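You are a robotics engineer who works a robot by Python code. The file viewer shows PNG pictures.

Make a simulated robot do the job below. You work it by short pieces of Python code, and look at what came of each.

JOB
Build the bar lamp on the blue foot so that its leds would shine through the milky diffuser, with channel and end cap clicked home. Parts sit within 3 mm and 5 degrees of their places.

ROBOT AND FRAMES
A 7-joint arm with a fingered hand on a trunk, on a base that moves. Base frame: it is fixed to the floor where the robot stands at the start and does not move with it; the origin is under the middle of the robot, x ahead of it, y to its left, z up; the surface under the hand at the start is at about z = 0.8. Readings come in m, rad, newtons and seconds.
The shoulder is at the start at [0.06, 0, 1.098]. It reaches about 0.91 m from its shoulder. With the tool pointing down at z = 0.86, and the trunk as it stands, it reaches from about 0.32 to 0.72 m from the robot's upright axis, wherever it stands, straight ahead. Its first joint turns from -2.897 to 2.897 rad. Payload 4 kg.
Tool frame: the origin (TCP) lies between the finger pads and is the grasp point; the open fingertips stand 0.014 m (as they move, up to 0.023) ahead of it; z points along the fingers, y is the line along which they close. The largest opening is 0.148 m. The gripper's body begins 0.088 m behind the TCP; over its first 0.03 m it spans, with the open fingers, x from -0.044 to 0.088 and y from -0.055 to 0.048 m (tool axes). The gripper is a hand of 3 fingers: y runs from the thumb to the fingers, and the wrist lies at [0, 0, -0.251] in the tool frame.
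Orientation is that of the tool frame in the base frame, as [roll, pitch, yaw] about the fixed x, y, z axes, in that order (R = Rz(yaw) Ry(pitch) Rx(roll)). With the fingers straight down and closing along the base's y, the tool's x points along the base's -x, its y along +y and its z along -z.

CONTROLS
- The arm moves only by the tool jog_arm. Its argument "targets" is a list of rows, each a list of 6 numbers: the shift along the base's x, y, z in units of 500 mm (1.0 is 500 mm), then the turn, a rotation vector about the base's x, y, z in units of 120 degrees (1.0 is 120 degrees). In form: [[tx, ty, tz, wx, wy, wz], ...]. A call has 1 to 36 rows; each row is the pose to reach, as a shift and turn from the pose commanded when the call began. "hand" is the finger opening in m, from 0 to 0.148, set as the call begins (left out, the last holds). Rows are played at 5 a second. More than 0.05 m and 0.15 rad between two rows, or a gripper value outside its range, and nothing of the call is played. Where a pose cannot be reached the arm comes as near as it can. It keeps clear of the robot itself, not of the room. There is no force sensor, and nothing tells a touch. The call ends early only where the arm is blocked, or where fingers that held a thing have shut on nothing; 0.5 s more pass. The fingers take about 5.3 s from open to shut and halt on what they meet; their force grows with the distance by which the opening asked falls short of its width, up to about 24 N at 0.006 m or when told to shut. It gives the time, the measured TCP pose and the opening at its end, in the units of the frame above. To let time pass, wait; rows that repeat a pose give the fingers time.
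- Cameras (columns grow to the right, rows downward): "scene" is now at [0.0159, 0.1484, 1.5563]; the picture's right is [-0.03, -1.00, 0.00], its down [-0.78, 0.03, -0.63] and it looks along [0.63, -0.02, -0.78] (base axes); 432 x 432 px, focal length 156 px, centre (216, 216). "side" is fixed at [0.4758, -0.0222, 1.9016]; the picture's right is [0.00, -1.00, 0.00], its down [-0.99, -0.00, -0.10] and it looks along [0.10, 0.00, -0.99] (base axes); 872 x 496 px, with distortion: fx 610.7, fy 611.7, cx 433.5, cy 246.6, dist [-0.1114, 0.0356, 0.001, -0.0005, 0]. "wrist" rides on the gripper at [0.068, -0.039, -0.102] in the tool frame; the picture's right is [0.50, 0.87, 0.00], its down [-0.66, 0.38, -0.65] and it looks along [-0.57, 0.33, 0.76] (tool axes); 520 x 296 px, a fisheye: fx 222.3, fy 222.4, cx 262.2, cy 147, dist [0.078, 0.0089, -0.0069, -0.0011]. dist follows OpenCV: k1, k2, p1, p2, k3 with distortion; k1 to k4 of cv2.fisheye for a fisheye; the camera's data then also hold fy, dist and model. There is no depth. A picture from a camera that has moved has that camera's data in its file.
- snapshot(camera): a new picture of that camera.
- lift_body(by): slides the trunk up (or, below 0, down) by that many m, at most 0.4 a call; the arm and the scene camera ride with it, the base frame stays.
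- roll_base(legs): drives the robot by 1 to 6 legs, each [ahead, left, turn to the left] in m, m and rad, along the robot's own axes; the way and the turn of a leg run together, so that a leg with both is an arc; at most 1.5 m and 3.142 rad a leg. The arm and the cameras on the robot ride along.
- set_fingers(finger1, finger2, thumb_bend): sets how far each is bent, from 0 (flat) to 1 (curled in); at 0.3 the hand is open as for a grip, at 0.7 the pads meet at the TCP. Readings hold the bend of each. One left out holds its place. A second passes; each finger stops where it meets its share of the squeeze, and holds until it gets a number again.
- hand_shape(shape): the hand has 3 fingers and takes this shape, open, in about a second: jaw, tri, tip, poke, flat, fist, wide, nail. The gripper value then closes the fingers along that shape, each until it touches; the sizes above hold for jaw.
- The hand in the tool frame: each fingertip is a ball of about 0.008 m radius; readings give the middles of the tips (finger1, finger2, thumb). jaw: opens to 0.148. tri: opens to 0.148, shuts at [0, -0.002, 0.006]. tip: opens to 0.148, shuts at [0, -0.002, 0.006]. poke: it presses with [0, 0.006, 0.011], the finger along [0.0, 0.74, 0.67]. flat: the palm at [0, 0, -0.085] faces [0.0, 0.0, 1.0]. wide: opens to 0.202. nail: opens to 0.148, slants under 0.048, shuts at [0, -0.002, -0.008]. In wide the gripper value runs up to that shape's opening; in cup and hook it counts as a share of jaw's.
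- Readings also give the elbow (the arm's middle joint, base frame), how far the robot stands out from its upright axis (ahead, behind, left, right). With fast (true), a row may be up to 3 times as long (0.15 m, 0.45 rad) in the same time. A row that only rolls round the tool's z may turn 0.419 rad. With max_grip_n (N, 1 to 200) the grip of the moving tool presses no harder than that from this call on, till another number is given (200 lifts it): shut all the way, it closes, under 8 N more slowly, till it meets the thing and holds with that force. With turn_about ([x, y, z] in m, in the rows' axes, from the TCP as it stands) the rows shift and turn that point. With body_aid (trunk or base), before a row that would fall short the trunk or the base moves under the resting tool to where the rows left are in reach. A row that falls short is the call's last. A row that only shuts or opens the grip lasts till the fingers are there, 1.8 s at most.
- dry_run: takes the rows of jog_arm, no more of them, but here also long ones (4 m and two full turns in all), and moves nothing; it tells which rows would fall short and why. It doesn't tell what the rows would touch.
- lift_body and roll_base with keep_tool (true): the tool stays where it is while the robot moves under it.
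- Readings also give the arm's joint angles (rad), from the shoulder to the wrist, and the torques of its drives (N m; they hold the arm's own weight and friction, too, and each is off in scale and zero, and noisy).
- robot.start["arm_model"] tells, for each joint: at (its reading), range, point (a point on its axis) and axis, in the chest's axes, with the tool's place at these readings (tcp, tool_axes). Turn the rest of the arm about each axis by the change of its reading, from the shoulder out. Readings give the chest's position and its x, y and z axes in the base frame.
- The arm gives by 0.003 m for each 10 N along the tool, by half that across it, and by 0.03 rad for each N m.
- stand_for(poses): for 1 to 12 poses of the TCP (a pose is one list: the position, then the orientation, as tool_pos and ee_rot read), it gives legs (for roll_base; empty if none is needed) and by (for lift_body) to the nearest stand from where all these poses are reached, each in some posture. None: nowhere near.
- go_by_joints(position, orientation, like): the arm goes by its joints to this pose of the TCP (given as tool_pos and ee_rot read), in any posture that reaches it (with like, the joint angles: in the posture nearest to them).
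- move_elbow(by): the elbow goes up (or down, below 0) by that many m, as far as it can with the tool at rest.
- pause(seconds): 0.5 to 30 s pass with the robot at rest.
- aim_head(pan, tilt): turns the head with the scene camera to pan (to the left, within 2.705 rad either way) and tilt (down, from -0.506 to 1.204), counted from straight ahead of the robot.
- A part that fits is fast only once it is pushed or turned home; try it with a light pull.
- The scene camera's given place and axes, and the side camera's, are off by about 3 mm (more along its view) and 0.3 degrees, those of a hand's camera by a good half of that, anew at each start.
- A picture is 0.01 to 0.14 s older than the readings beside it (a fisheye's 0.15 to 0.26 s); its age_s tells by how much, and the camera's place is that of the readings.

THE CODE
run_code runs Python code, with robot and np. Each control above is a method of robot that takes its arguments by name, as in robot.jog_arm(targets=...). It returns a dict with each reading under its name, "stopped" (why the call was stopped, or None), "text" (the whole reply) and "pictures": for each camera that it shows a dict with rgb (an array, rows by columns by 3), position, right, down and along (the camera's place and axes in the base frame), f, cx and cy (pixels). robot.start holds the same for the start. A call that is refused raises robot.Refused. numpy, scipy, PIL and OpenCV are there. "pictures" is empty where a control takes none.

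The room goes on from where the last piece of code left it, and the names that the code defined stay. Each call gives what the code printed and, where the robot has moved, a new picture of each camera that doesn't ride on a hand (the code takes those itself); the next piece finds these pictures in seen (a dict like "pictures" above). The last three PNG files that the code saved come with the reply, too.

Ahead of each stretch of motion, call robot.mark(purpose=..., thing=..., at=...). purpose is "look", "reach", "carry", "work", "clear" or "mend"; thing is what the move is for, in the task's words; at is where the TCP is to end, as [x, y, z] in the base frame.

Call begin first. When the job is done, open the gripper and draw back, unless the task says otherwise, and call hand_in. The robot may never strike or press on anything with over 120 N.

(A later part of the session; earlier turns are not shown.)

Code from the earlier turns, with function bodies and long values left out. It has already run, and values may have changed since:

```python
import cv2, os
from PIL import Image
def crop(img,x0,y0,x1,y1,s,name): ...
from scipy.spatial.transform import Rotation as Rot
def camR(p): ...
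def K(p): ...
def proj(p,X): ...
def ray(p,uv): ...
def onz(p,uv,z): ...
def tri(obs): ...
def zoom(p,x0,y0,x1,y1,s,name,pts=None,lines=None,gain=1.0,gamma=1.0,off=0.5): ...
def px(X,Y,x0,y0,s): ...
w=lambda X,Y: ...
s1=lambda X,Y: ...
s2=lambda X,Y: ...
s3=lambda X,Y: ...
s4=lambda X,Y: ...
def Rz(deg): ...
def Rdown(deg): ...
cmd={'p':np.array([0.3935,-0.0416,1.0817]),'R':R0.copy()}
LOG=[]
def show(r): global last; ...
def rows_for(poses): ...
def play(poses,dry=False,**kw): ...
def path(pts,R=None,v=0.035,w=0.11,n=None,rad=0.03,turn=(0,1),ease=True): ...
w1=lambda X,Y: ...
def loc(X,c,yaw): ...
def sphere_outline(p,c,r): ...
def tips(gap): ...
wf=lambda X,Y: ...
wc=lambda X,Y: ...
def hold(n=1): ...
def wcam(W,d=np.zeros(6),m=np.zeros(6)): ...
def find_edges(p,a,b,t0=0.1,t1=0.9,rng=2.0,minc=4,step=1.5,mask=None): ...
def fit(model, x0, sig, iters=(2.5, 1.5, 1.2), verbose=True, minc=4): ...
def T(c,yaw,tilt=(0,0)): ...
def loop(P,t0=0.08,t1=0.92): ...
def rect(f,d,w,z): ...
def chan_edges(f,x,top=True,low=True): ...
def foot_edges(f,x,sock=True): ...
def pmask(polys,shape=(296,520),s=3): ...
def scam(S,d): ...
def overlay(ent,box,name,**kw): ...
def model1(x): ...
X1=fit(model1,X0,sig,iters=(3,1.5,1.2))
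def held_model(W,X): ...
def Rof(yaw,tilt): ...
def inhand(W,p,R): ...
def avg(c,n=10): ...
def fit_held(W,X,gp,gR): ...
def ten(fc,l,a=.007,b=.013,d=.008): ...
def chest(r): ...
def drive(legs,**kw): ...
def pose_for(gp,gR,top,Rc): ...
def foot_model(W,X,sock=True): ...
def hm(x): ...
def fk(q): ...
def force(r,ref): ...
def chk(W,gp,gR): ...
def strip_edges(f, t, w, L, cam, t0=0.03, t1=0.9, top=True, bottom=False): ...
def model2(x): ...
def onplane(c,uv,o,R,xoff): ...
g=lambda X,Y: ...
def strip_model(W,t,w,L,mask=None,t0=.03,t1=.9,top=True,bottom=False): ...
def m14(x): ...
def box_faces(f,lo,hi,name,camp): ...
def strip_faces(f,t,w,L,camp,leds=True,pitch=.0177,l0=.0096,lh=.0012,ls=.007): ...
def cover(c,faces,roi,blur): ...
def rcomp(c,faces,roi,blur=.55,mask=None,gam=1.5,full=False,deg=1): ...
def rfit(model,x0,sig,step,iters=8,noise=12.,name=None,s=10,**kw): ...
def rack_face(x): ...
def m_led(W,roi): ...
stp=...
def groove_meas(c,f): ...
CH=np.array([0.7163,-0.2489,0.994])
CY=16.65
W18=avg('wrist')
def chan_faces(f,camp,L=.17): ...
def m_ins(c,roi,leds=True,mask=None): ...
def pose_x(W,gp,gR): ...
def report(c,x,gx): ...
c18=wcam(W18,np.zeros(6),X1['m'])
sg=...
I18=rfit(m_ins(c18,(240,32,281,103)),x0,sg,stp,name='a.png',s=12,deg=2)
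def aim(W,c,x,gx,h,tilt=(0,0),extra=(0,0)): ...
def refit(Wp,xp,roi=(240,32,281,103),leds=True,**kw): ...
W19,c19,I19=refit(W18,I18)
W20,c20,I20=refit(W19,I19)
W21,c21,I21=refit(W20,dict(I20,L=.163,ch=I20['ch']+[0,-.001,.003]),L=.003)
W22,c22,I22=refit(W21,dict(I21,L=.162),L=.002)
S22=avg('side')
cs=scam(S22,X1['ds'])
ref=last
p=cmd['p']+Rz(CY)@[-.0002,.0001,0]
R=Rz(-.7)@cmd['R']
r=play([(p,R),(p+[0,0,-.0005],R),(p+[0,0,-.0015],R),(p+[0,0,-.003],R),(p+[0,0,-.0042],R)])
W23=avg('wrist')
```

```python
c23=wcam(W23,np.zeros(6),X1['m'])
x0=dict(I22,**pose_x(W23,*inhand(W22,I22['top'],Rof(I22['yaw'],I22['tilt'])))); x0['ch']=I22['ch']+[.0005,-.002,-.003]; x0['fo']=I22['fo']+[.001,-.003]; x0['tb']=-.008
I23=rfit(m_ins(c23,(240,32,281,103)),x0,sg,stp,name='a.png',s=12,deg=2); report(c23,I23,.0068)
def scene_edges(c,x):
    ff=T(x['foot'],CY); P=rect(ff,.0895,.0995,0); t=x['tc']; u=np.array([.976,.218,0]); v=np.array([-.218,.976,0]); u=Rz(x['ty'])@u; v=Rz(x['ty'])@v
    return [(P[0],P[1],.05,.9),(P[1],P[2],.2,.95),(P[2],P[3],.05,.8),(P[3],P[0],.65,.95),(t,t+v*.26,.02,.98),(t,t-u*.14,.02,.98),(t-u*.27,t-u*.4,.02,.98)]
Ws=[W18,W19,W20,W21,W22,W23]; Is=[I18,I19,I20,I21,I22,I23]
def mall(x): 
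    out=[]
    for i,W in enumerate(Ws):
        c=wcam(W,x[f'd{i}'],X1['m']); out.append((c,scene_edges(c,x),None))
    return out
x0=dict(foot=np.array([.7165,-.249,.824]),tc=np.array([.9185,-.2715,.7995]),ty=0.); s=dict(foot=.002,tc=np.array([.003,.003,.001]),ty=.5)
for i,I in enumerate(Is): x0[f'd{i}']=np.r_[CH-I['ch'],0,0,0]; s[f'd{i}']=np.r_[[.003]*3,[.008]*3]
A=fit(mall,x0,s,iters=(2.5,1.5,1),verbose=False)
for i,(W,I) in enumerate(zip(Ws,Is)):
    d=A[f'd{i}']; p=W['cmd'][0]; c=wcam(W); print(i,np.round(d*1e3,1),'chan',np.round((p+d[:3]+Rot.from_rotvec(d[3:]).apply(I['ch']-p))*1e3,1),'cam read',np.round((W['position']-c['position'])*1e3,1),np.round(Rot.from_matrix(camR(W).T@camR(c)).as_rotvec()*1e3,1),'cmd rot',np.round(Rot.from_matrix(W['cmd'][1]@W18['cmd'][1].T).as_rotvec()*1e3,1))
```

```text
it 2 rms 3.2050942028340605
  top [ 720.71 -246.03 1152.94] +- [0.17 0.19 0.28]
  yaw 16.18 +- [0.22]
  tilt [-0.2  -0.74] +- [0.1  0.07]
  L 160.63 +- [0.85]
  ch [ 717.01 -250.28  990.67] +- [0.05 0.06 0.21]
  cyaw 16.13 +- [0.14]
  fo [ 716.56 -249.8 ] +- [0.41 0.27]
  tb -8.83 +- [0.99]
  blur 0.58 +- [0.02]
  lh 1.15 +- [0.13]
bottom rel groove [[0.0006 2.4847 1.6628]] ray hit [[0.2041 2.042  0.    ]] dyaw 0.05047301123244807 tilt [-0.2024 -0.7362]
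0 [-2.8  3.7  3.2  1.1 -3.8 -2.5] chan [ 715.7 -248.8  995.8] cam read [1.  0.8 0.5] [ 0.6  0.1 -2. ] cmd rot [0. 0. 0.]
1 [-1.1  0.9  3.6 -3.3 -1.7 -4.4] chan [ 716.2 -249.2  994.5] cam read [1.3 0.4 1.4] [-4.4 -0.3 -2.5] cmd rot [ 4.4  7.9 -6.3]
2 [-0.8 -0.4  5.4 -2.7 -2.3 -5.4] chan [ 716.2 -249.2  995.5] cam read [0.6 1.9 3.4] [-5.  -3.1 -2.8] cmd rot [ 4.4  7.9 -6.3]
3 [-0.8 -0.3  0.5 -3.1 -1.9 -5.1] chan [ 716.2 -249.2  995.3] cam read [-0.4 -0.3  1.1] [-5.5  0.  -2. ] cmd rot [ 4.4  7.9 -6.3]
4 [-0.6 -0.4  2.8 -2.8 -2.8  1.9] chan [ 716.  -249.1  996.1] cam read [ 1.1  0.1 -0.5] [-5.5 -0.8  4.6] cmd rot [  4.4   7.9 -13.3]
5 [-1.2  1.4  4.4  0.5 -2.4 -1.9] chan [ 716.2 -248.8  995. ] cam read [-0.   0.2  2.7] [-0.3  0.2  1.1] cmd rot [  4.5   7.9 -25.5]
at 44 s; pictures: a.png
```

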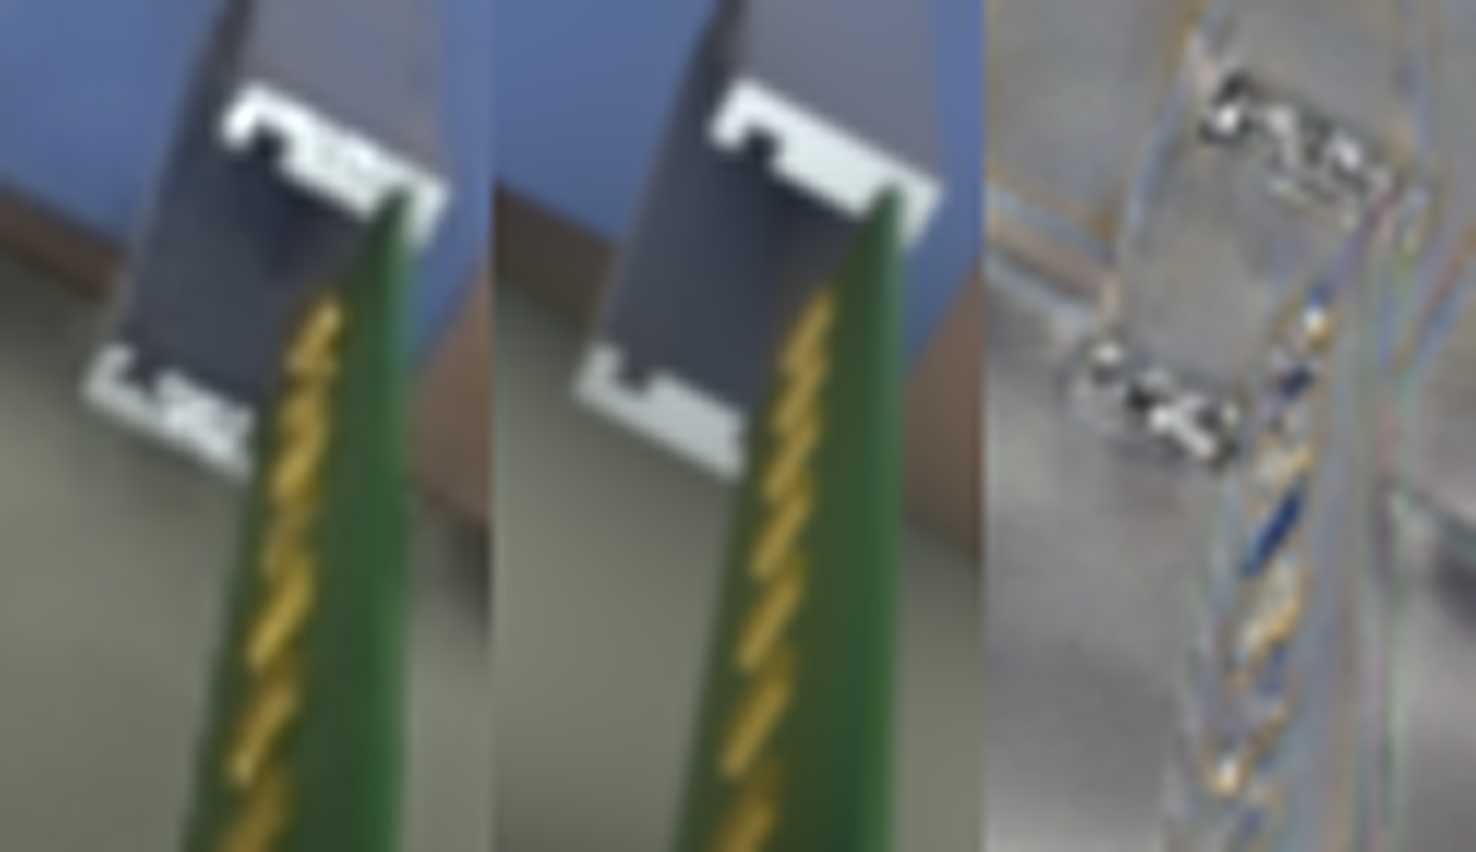

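```python
p=cmd['p']+Rz(CY)@[-.0002,-.0024,.004]
robot.mark(purpose='mend',thing='led strip',at=list(p))
r=play(path([p],n=3)); print(force(r,ref))
W24,c24,I24=refit(W23,dict(I23,L=.162,ch=I23['ch']+[0,0,.003]),L=.001); report(c24,I24,.0068)
zoom(c24,238,30,284,80,22,'b.png',gain=1.5)
```

```text
t 45.4 stopped None pos [0.7226, -0.2458, 1.1523] err mm [-0.1  1.8 -0.7] rot err mrad [2.3 1.9 2. ] gap 0.0007
  q [0.052, 0.869, -0.38, 0.658, 0.264, 1.696, -0.536] tq [-0.13, -20.56, -1.11, -5.37, -0.04, 0.11, 0.05] chest [0.0877, -0.1366, 1.1519]
  tips [[0.0057, 0.0036, 0.0063], [-0.0061, 0.0052, 0.0055], [0.0001, -0.0098, 0.0058]] [0.7, 0.71, 0.69]
[-0.1441  0.1151 -0.4022]
it 4 rms 3.3025568527552376
  top [ 720.95 -248.26 1156.82] +- [0.21 0.22 0.26]
  yaw 17.8 +- [0.21]
  tilt [-0.43 -0.94] +- [0.13 0.07]
  L 160.9 +- [0.81]
  ch [ 716.98 -250.59  993.1 ] +- [0.05 0.06 0.25]
  cyaw 16.02 +- [0.14]
  fo [ 716.68 -250.16] +- [0.5  0.32]
  tb -8.64 +- [1.02]
  blur 0.57 +- [0.02]
  lh 1.09 +- [0.13]
bottom rel groove [[0.3447 0.0293 2.8516]] ray hit [[ 0.699  -0.7319  0.    ]] dyaw 1.7801600010576735 tilt [-0.427  -0.9448]
at 45 s; pictures: scene, side, a.png, b.png
```

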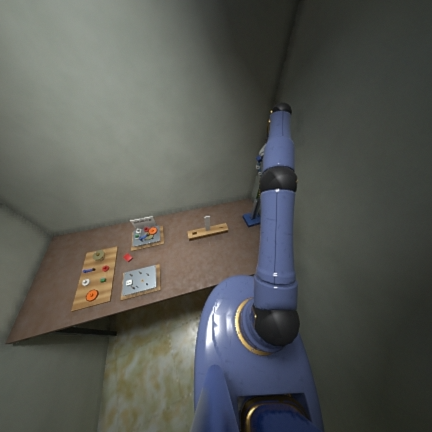

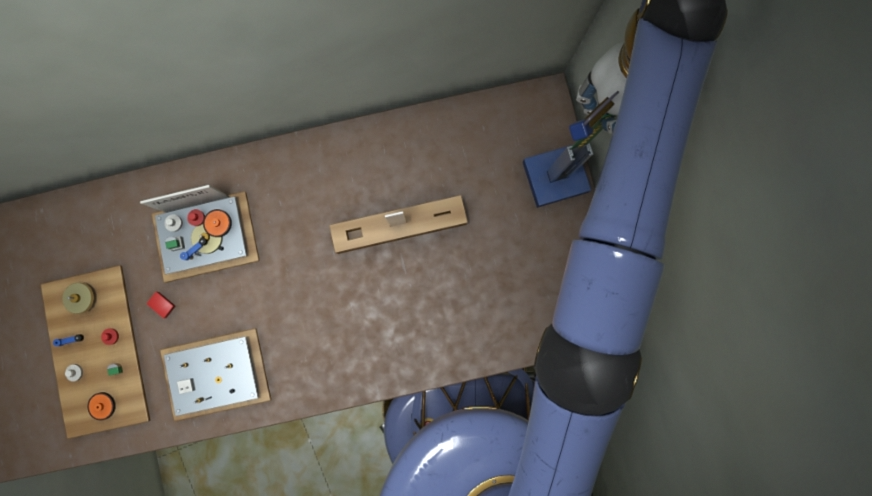

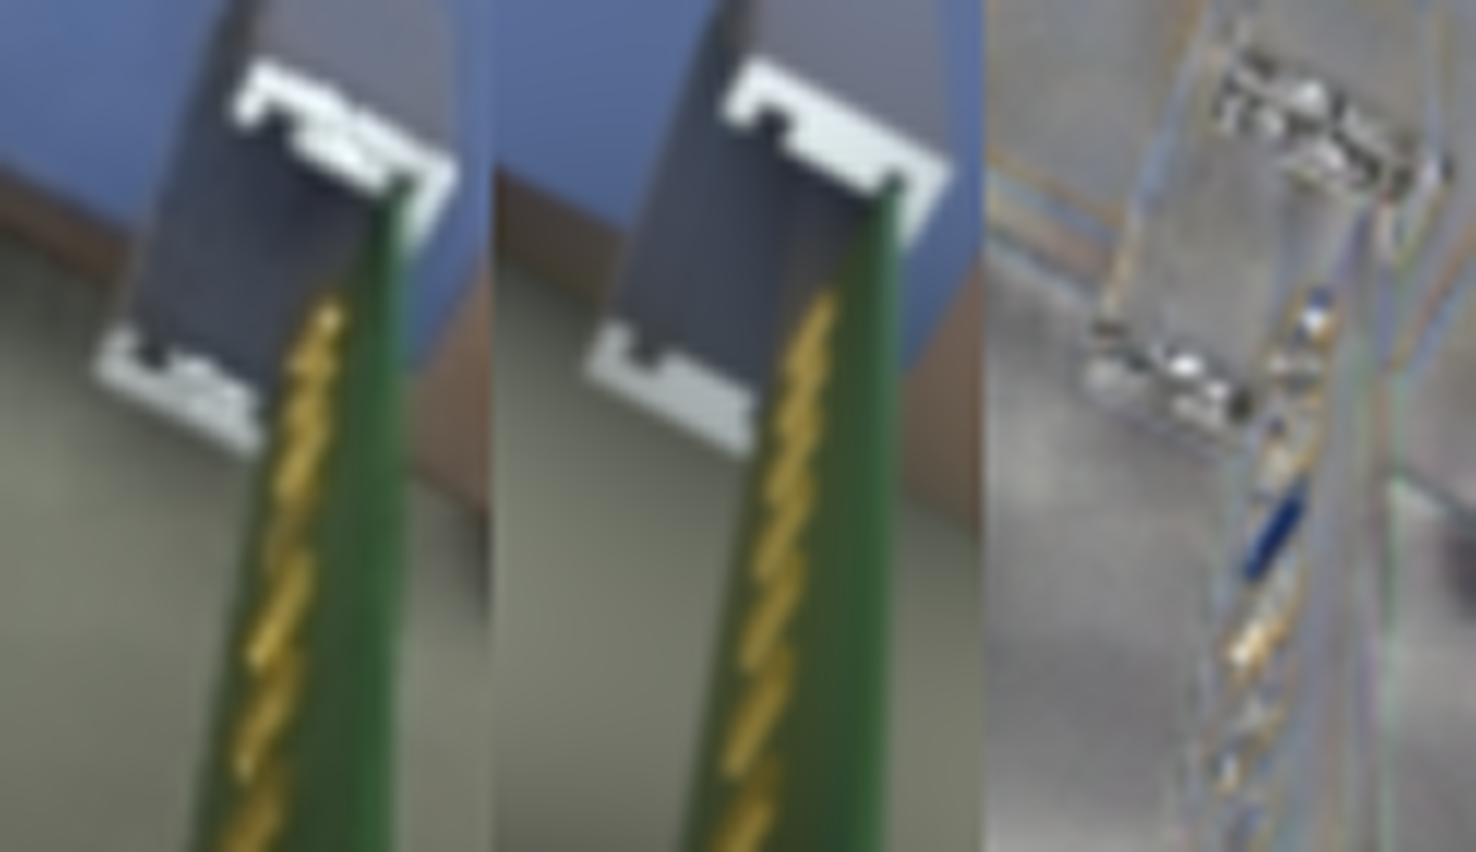

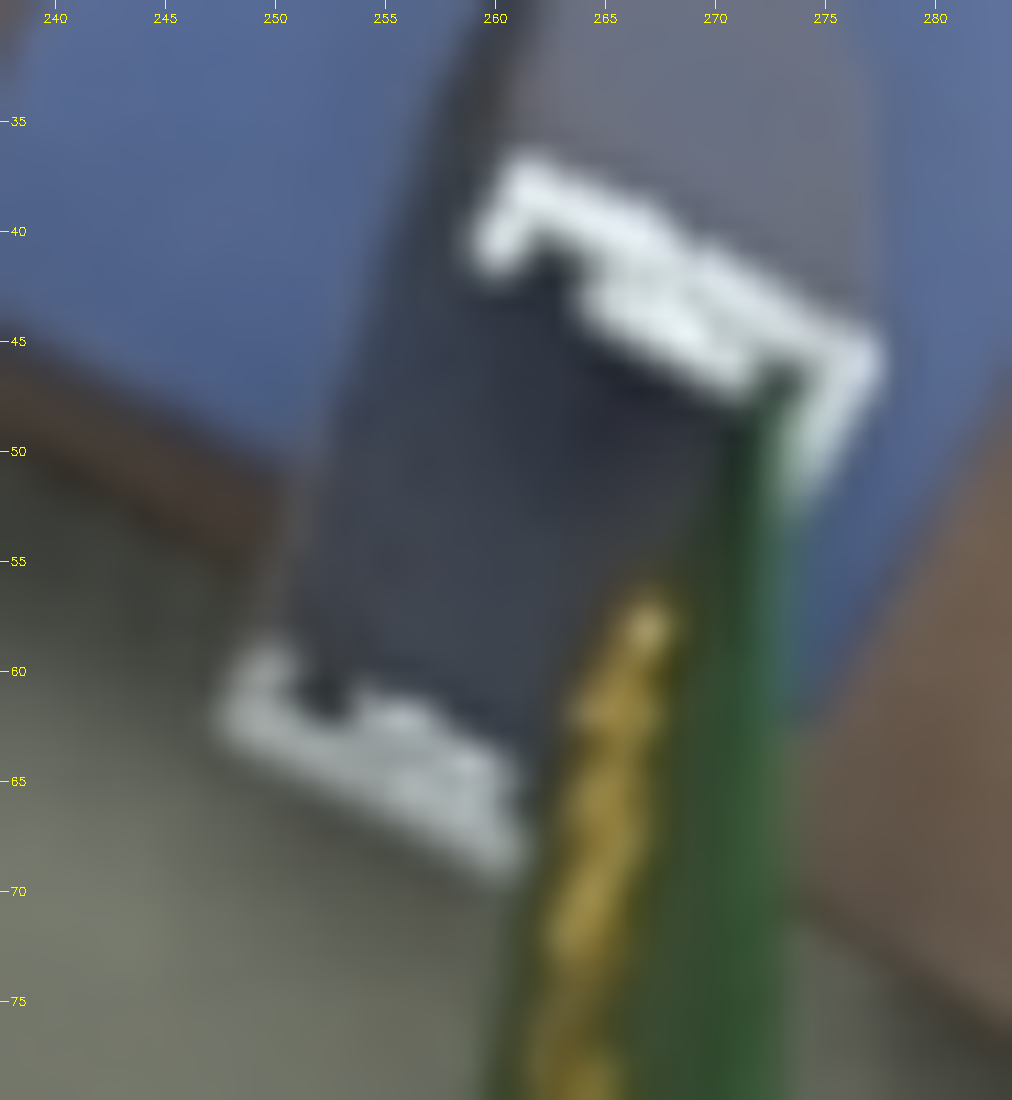

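```python
def top_check(c,x):
    f=T(x['top'],x['yaw'],x['tilt']); out=[]
    for s in(-1,1):
        m=find_edges(c,f(s*x['t']/2,-.014,0),f(s*x['t']/2,.014,0),.08,.92,rng=1.3,minc=2)
        R=Rof(x['yaw'],x['tilt']); d=ray(c,m[:,1:3])@R; q=(c['position']-x['top'])@R; P=q-d*(q[2]/d[:,2])[:,None]
        from scipy.stats import theilslopes
        a=theilslopes(P[:,0],P[:,1]); out.append((len(m),round(x['yaw']-np.degrees(a[0]),2),round(a[1]*1e3,2)))
    return out
for c,I in((c18,I18),(c21,I21),(c22,I22),(c23,I23),(c24,I24)):
    try: print(round(I['yaw'],2),top_check(c,I))
    except Exception as e: print(e)
im=np.concatenate([W['f32'][95:170,238:285] for W in(W18,W22,W23,W24)],1)
Image.fromarray(np.clip(cv2.resize(im*2,None,fx=8,fy=8,interpolation=cv2.INTER_CUBIC),0,255).astype(np.uint8)).save('a.png')
```

```text
16.82 [(21, np.float64(16.61), np.float64(-0.36)), (14, np.float64(16.36), np.float64(1.47))]
17.33 [(12, np.float64(17.5), np.float64(-0.29)), (9, np.float64(17.45), np.float64(1.42))]
17.03 [(21, np.float64(17.41), np.float64(-0.41)), (17, np.float64(17.14), np.float64(1.35))]
code42:8: SmallSampleWarning: One or more sample arguments is too small; all returned values will be NaN. See documentation for sample size requirements.
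  a=theilslopes(P[:,0],P[:,1]); out.append((len(m),round(x['yaw']-np.degrees(a[0]),2),round(a[1]*1e3,2)))
16.18 [(0, np.float64(nan), np.float64(nan)), (6, np.float64(14.71), np.float64(1.88))]
17.8 [(5, np.float64(16.44), np.float64(-0.3)), (11, np.float64(17.94), np.float64(1.5))]
at 45 s; pictures: a.png
```

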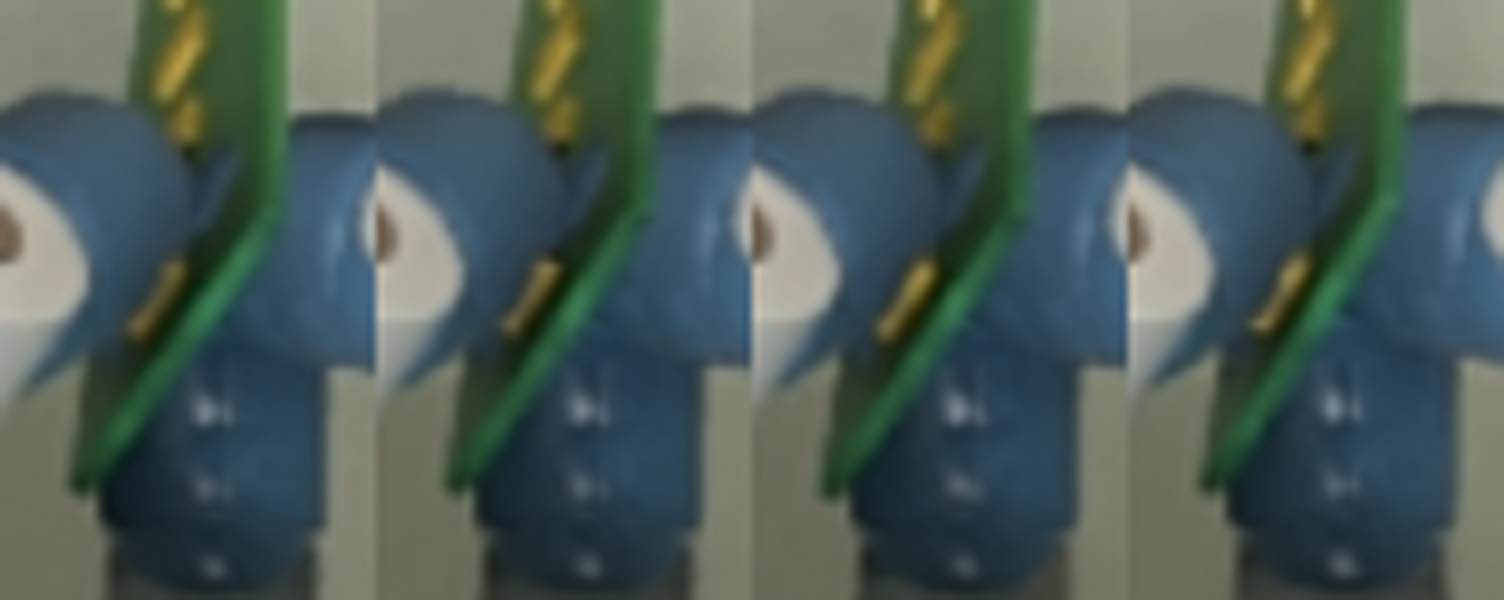

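```python
b,hit,d=report(c24,I24,.0068); Rq=Rz(-1.6)
p=b+Rq@(cmd['p']-b)+Rz(CY)@[-.00055,.0004,0]
robot.mark(purpose='carry',thing='led strip',at=[p[0],p[1],1.012])
r=play(path([p],Rq@cmd['R'],n=3)); print(force(r,ref))
W25,c25,I25=refit(W24,dict(I24,L=.1625,top=I24['top']+[0,0,.0012]),L=.001); report(c25,I25,.0068); print(top_check(c25,I25))
zoom(c25,238,30,284,80,22,'b.png',gain=1.5)
```

```text
bottom rel groove [[0.3447 0.0293 2.8516]] ray hit [[ 0.699  -0.7319  0.    ]] dyaw 1.7801600010576735 tilt [-0.427  -0.9448]
t 46.2 stopped None pos [0.7226, -0.2454, 1.1541] err mm [0.5 1.9 1.1] rot err mrad [-0.6  1.2  0.9] gap 0.0007
  q [0.049, 0.866, -0.384, 0.661, 0.267, 1.695, -0.51] tq [0.7, -19.64, -1.28, -5.54, 0.11, 0.23, -0.03] chest [0.0875, -0.1365, 1.152]
  tips [[0.0057, 0.0036, 0.0063], [-0.0061, 0.0052, 0.0055], [0.0001, -0.0098, 0.0058]] [0.7, 0.71, 0.69]
[0.1834 0.0045 0.2707]
it 2 rms 3.363537566894971
  top [ 719.98 -247.57 1157.74] +- [0.16 0.2  0.24]
  yaw 16.52 +- [0.21]
  tilt [-0.66 -1.06] +- [0.12 0.07]
  L 162.0 +- [0.92]
  ch [ 716.77 -250.6   992.18] +- [0.05 0.06 0.25]
  cyaw 15.72 +- [0.15]
  fo [ 716.14 -250.08] +- [0.53 0.26]
  tb -9.51 +- [1.12]
  blur 0.58 +- [0.02]
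  lh 0.9 +- [0.11]
bottom rel groove [[0.1271 0.2166 3.6069]] ray hit [[ 0.5549 -0.7583  0.    ]] dyaw 0.8002564092082896 tilt [-0.6615 -1.0568]
[(8, np.float64(16.69), np.float64(-0.31)), (10, np.float64(16.43), np.float64(1.38))]
at 46 s; pictures: scene, side, a.png, b.png
```

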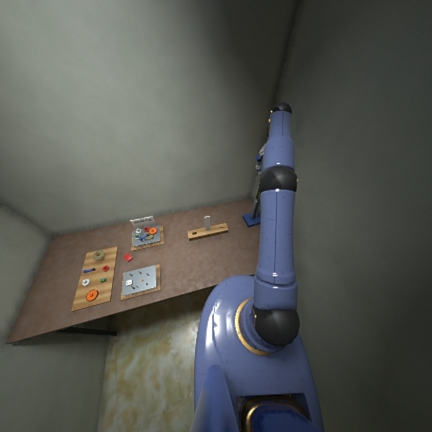

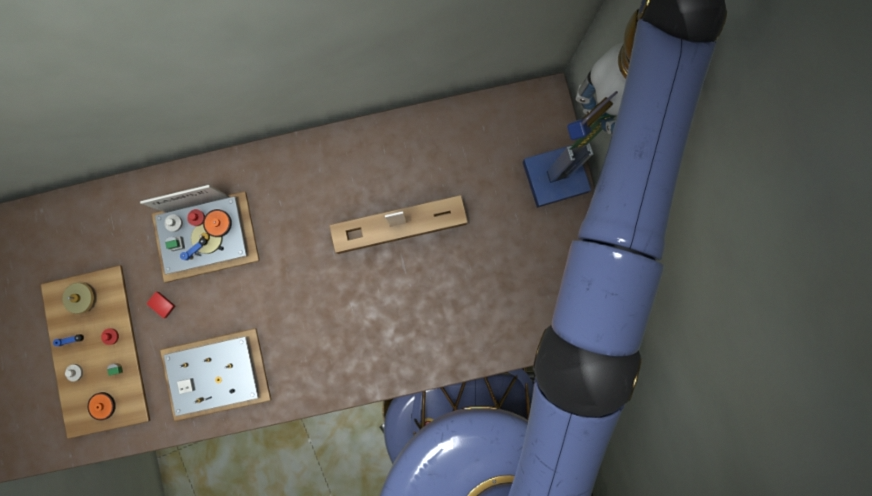

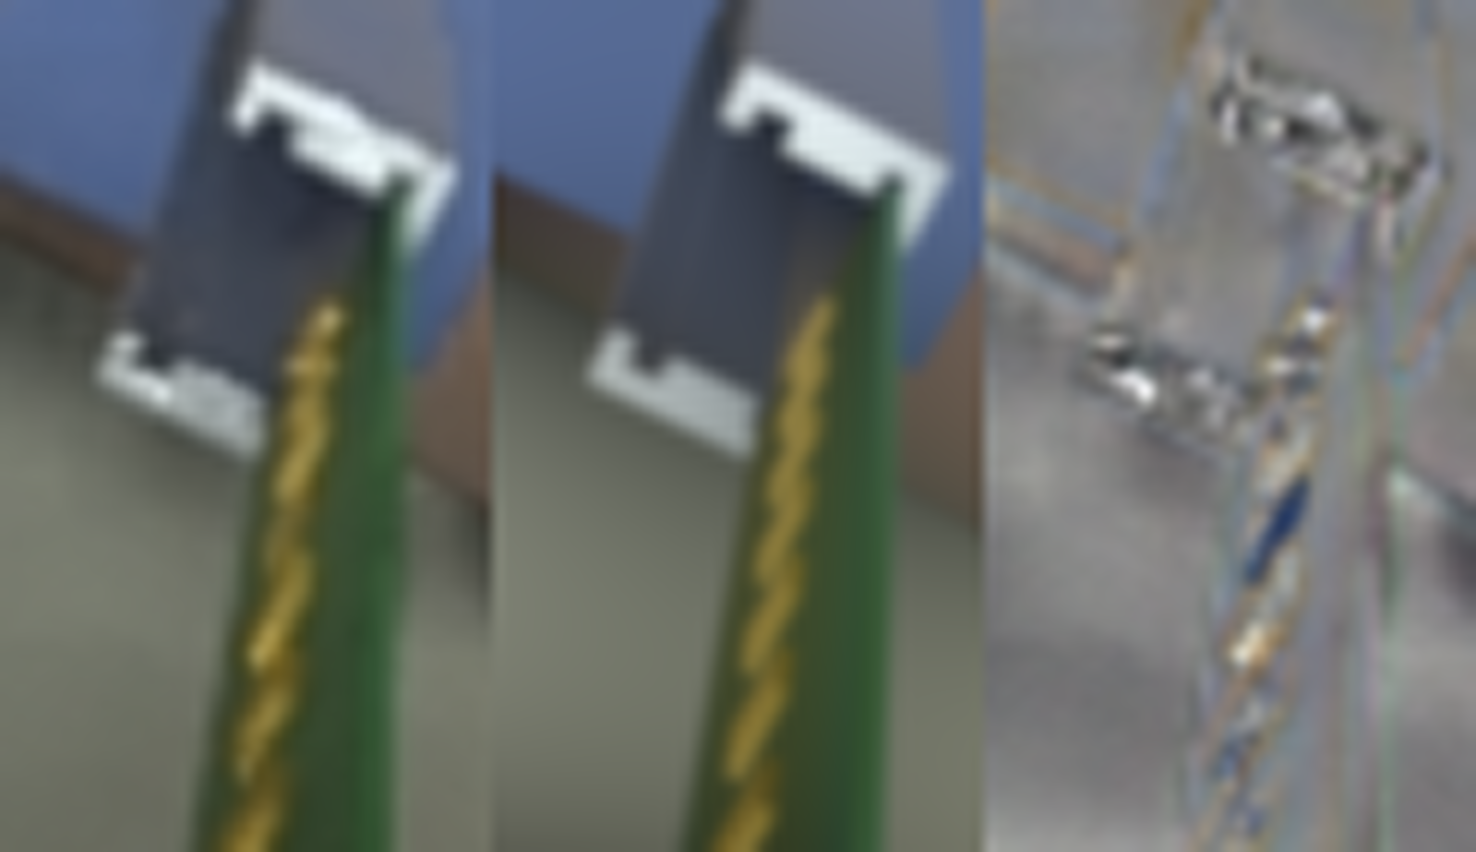

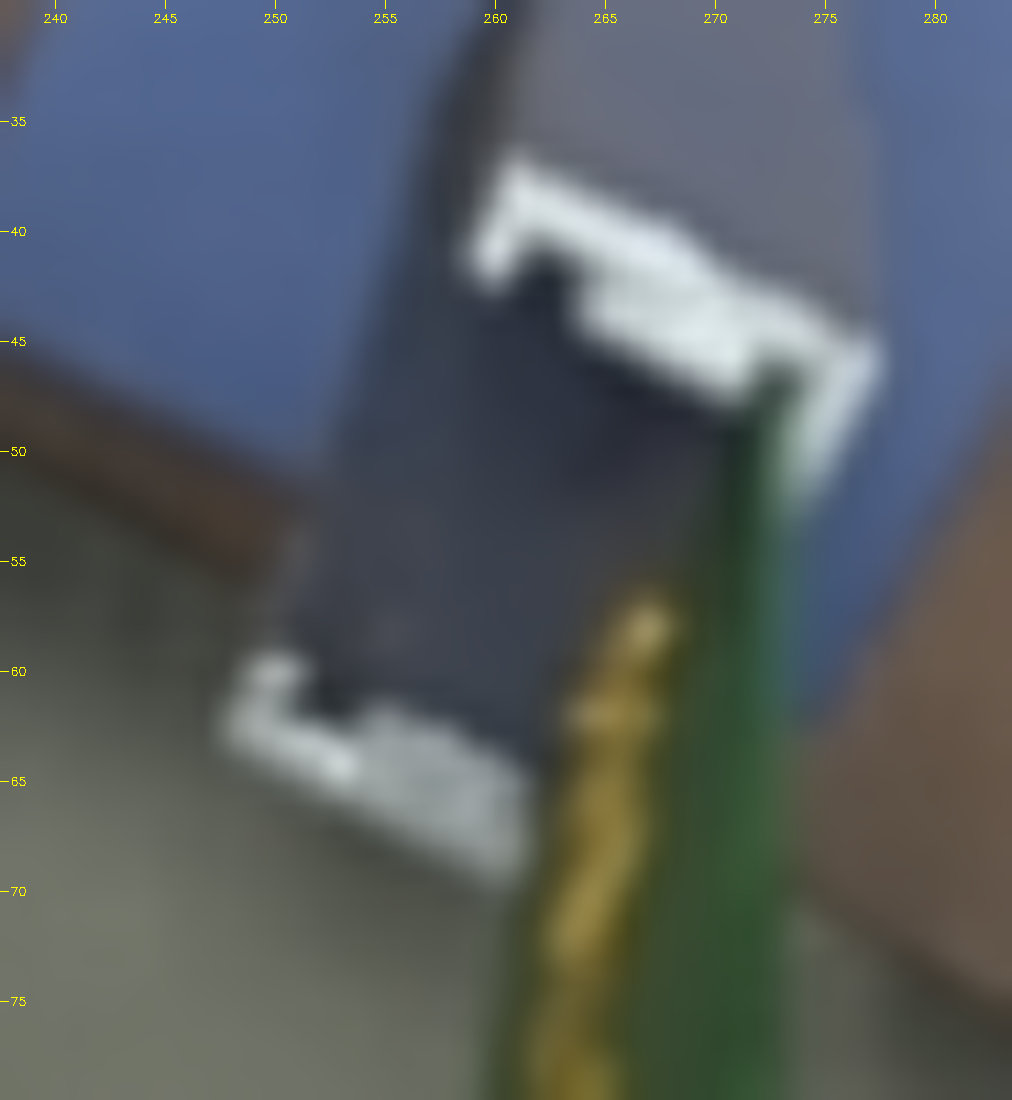

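```python
p=cmd['p']+Rz(CY)@[-.00035,.00035,0]; R=cmd['R']
r=play([(p,R),(p+[0,0,-.0003],R),(p+[0,0,-.0012],R),(p+[0,0,-.0025],R),(p+[0,0,-.0037],R)]); print(force(r,ref))
W26,c26,I26=refit(W25,I25,L=.001); report(c26,I26,.0068)
zoom(c26,238,30,284,80,22,'b.png',gain=1.5)
```

```text
t 47.6 stopped None pos [0.7212, -0.2466, 1.1496] err mm [-0.5  0.5  0.3] rot err mrad [ 1.4  1.6 -0.1] gap 0.0007
  q [0.047, 0.86, -0.386, 0.686, 0.265, 1.677, -0.511] tq [0.09, -20.49, -1.02, -5.4, 0.03, 0.13, 0.02] chest [0.0876, -0.1366, 1.152]
  tips [[0.0057, 0.0036, 0.0063], [-0.0061, 0.0052, 0.0055], [0.0001, -0.0098, 0.0058]] [0.7, 0.71, 0.69]
[-0.132  -0.0293 -0.3066]
it 3 rms 3.314232097526838
  top [ 719.51 -247.31 1154.45] +- [0.15 0.17 0.27]
  yaw 16.49 +- [0.2]
  tilt [-0.37 -0.97] +- [0.1  0.06]
  L 161.83 +- [0.69]
  ch [ 716.84 -250.01  992.55] +- [0.05 0.05 0.18]
  cyaw 16.0 +- [0.14]
  fo [ 716.5  -249.62] +- [0.41 0.27]
  tb -10.73 +- [0.91]
  blur 0.57 +- [0.02]
  lh 1.17 +- [0.11]
bottom rel groove [[-0.7358  0.8249  0.0958]] ray hit [[-0.7247  0.7993  0.    ]] dyaw 0.49315899730123824 tilt [-0.3737 -0.9718]
at 48 s; pictures: scene, side, a.png, b.png
```

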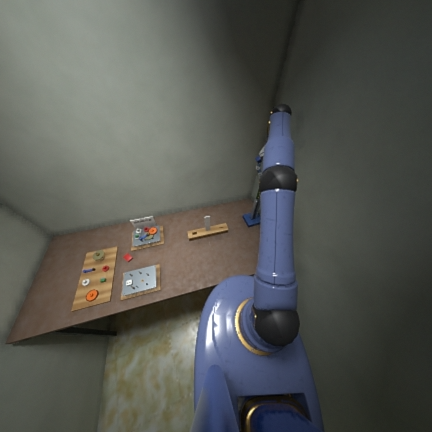

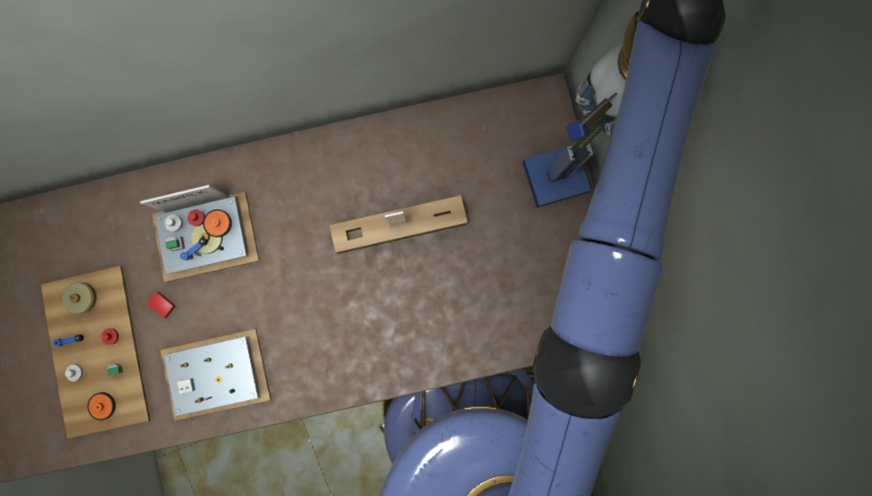

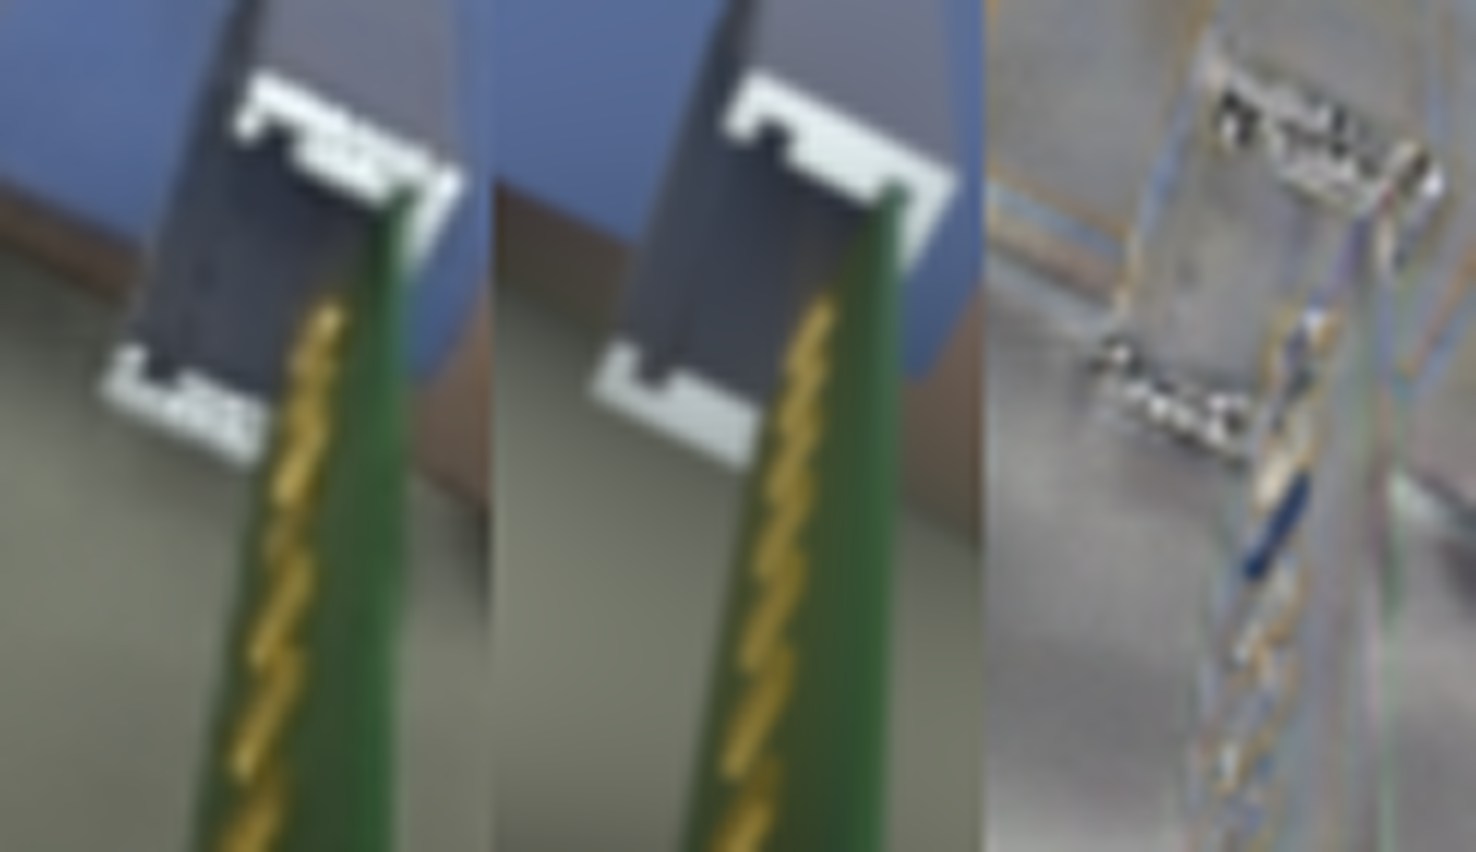

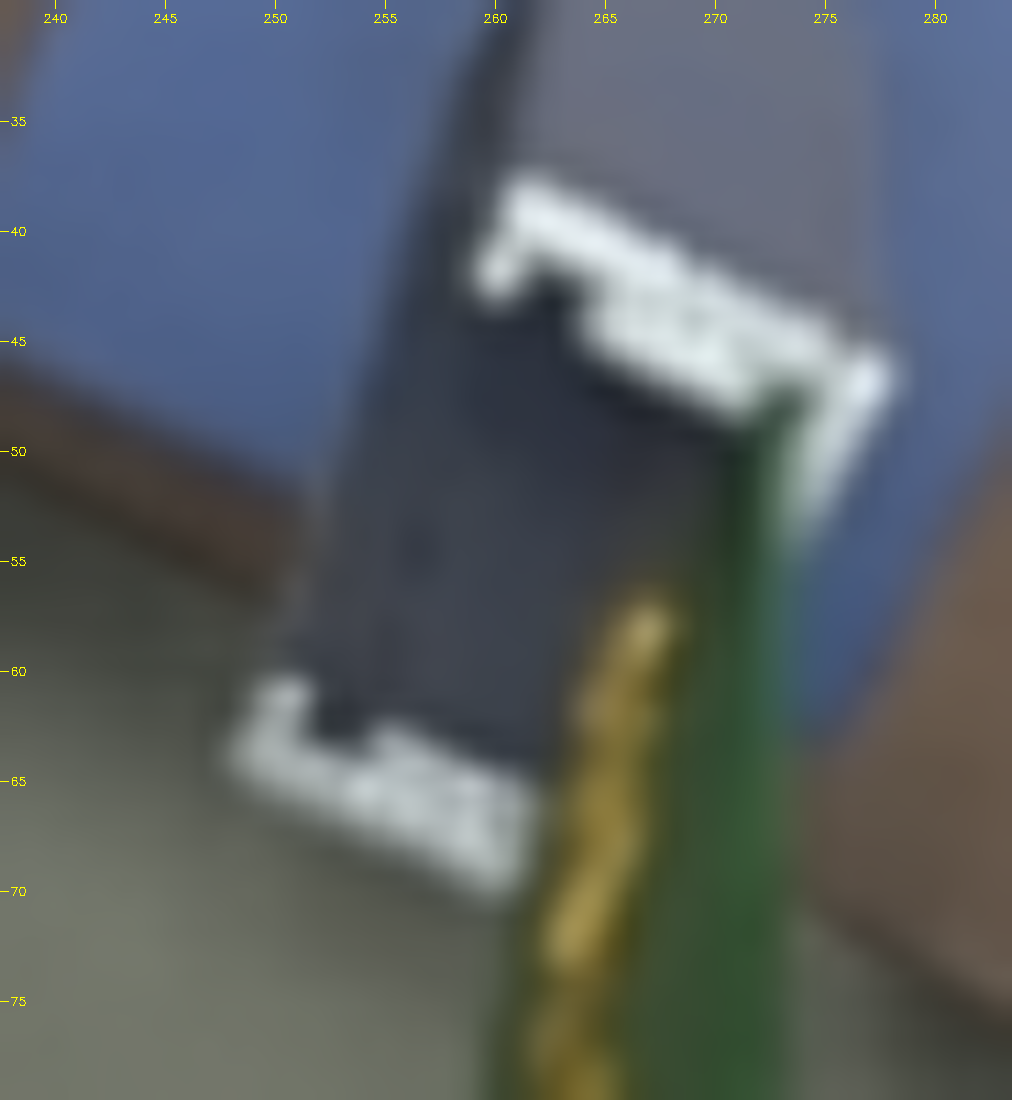

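```python
lp,lR=inhand(W26,I26['top'],Rof(I26['yaw'],I26['tilt']))
gt=T(I26['ch'],I26['cyaw'])(.0068,0,0)
def pl(dz): return pose_for(lp,lR,np.r_[gt[:2],I26['top'][2]-dz],Rz(16.2))
p,R=pl(.03); print(p-cmd['p'])
r=play(path([cmd['p']+[0,0,-.004],p],R,v=0.005,turn=(.13,1),rad=.003)); print(force(r,ref))
W27=avg('wrist'); c27=wcam(W27,np.zeros(6),X1['m'])
x=pose_x(W27,lp,lR); f=T(x['top'],x['yaw'],x['tilt'])
zoom(c27,230,30,295,165,9,'b.png',gain=1.5,lines=[[f(.0009,.0143,-.13),f(.0009,.0143,0),f(-.0009,-.0143,0),f(-.0009,-.0143,-.13)]])
zoom(c27,238,35,284,85,22,'a.png',gain=1.5)
```

```text
[ 0.0038 -0.0008 -0.03  ]
t 49.6 stopped None pos [0.7267, -0.2475, 1.1193] err mm [1.2 0.4 0. ] rot err mrad [0.1 1.  4.1] gap 0.0007
  q [0.042, 0.89, -0.379, 0.721, 0.264, 1.632, -0.511] tq [0.34, -19.95, -1.07, -5.61, 0.05, 0.23, 0.04] chest [0.088, -0.1366, 1.152]
  tips [[0.0057, 0.0036, 0.0063], [-0.0061, 0.0052, 0.0055], [0.0001, -0.0098, 0.0058]] [0.7, 0.71, 0.69]
[ 0.1992 -0.0595 -0.0645]
at 50 s; pictures: scene, side, b.png, a.png
```

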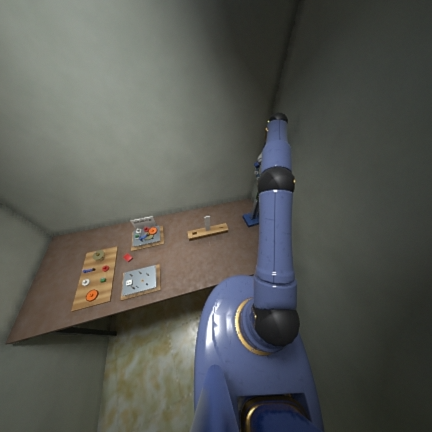

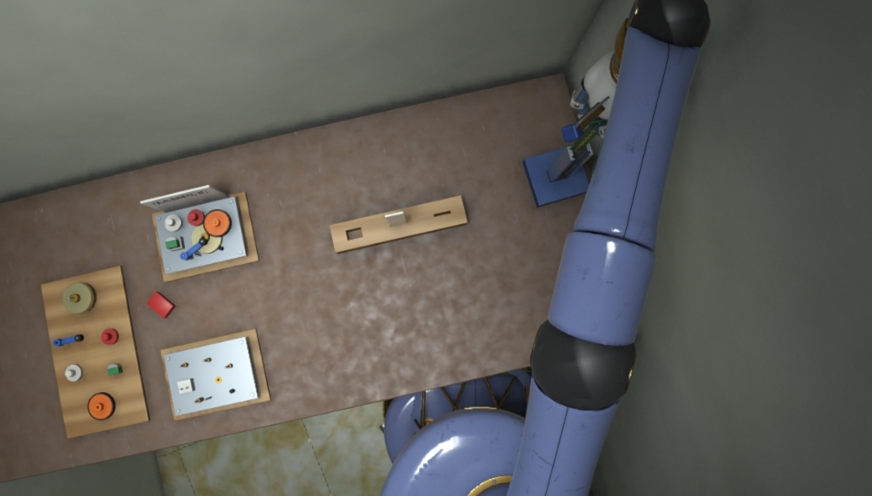

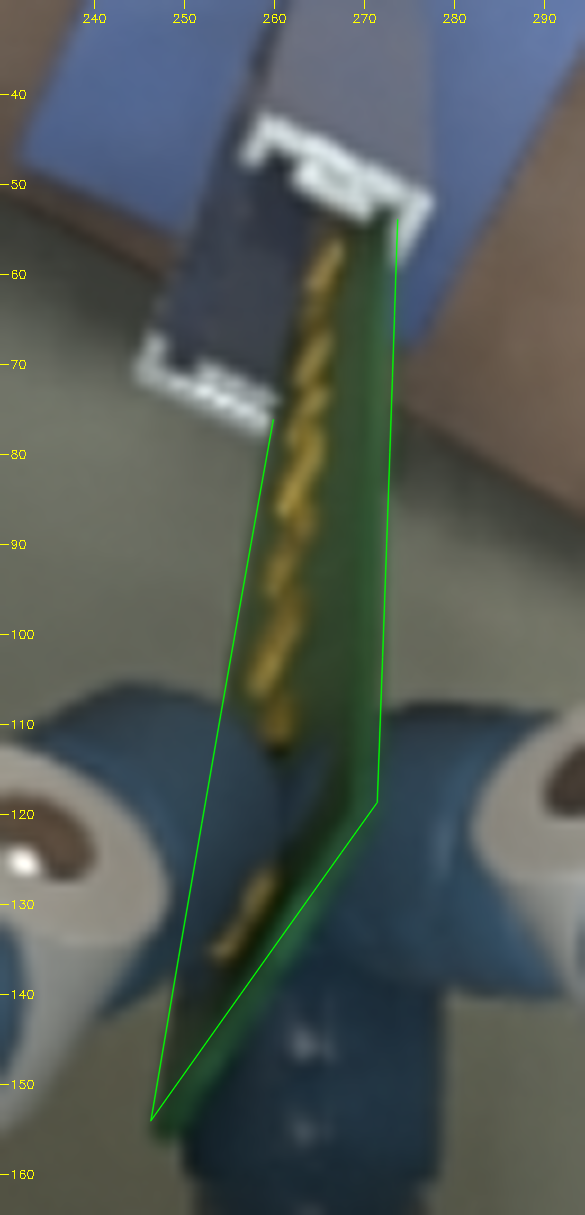

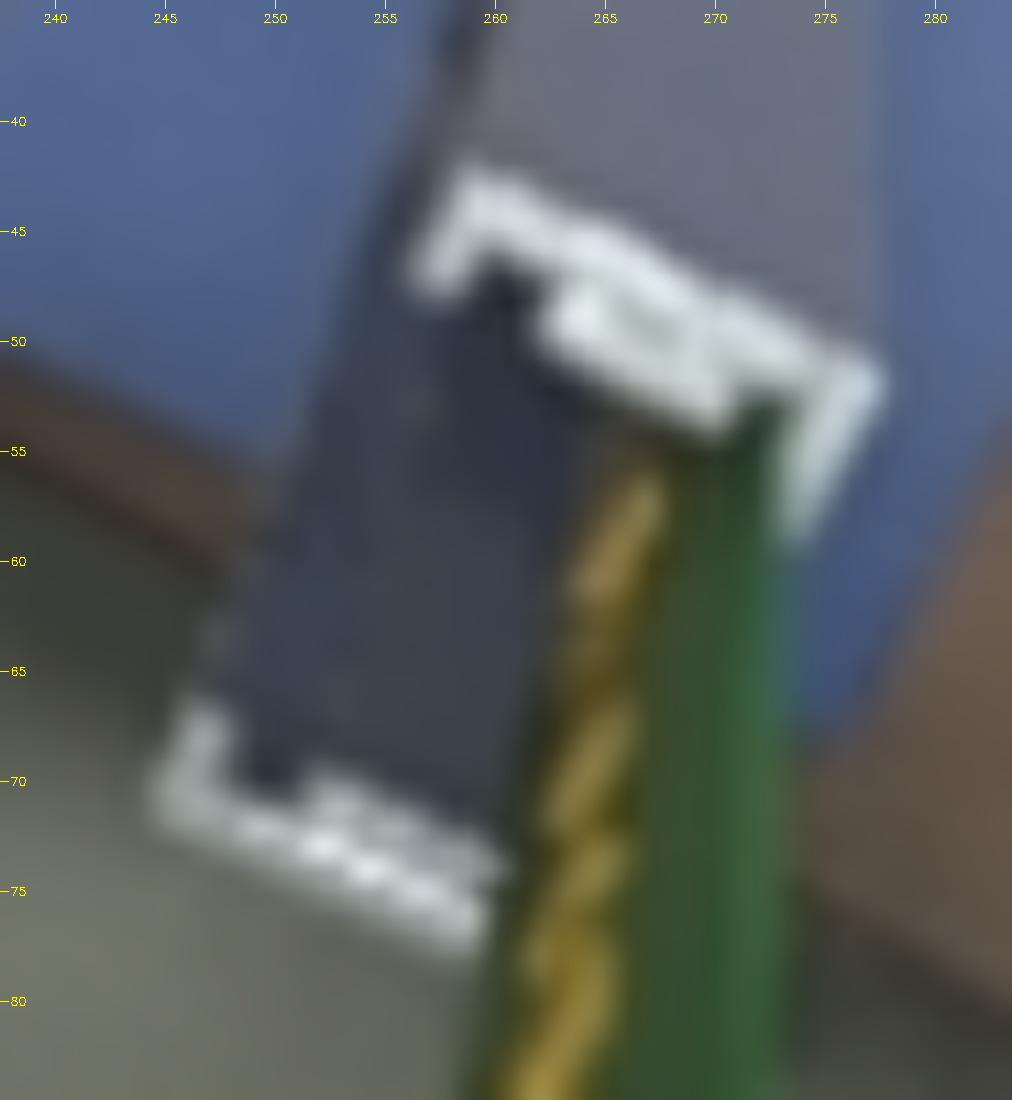

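```python
p=np.r_[cmd['p'][:2]+[-.0004,.0004],1.0095]
r=play(path([p],v=0.012)); print(force(r,ref))
W28=avg('wrist'); c28=wcam(W28,np.zeros(6),X1['m'])
x=pose_x(W28,lp,lR); f=T(x['top'],x['yaw'],x['tilt'])
zoom(c28,200,20,320,165,8,'b.png',gain=1.5,lines=[[f(.0009,.0143,-.02),f(.0009,.0143,0),f(-.0009,-.0143,0),f(-.0009,-.0143,-.02)]])
```

```text
t 52.4 stopped None pos [0.7245, -0.2469, 1.0102] err mm [-0.6  0.6  0.7] rot err mrad [0.1 1.  4.1] gap 0.0012
  q [-0.012, 0.935, -0.408, 0.998, 0.309, 1.33, -0.559] tq [0.69, -18.53, -1.28, -4.78, 0.11, 0.11, -0.02] chest [0.0874, -0.1365, 1.1524]
  tips [[0.0061, 0.0037, 0.0041], [-0.0056, 0.0052, 0.0041], [0.0001, -0.0098, 0.0058]] [0.7, 0.71, 0.69]
[-0.1182  0.2349  2.3656]
at 52 s; pictures: scene, side, b.png
```

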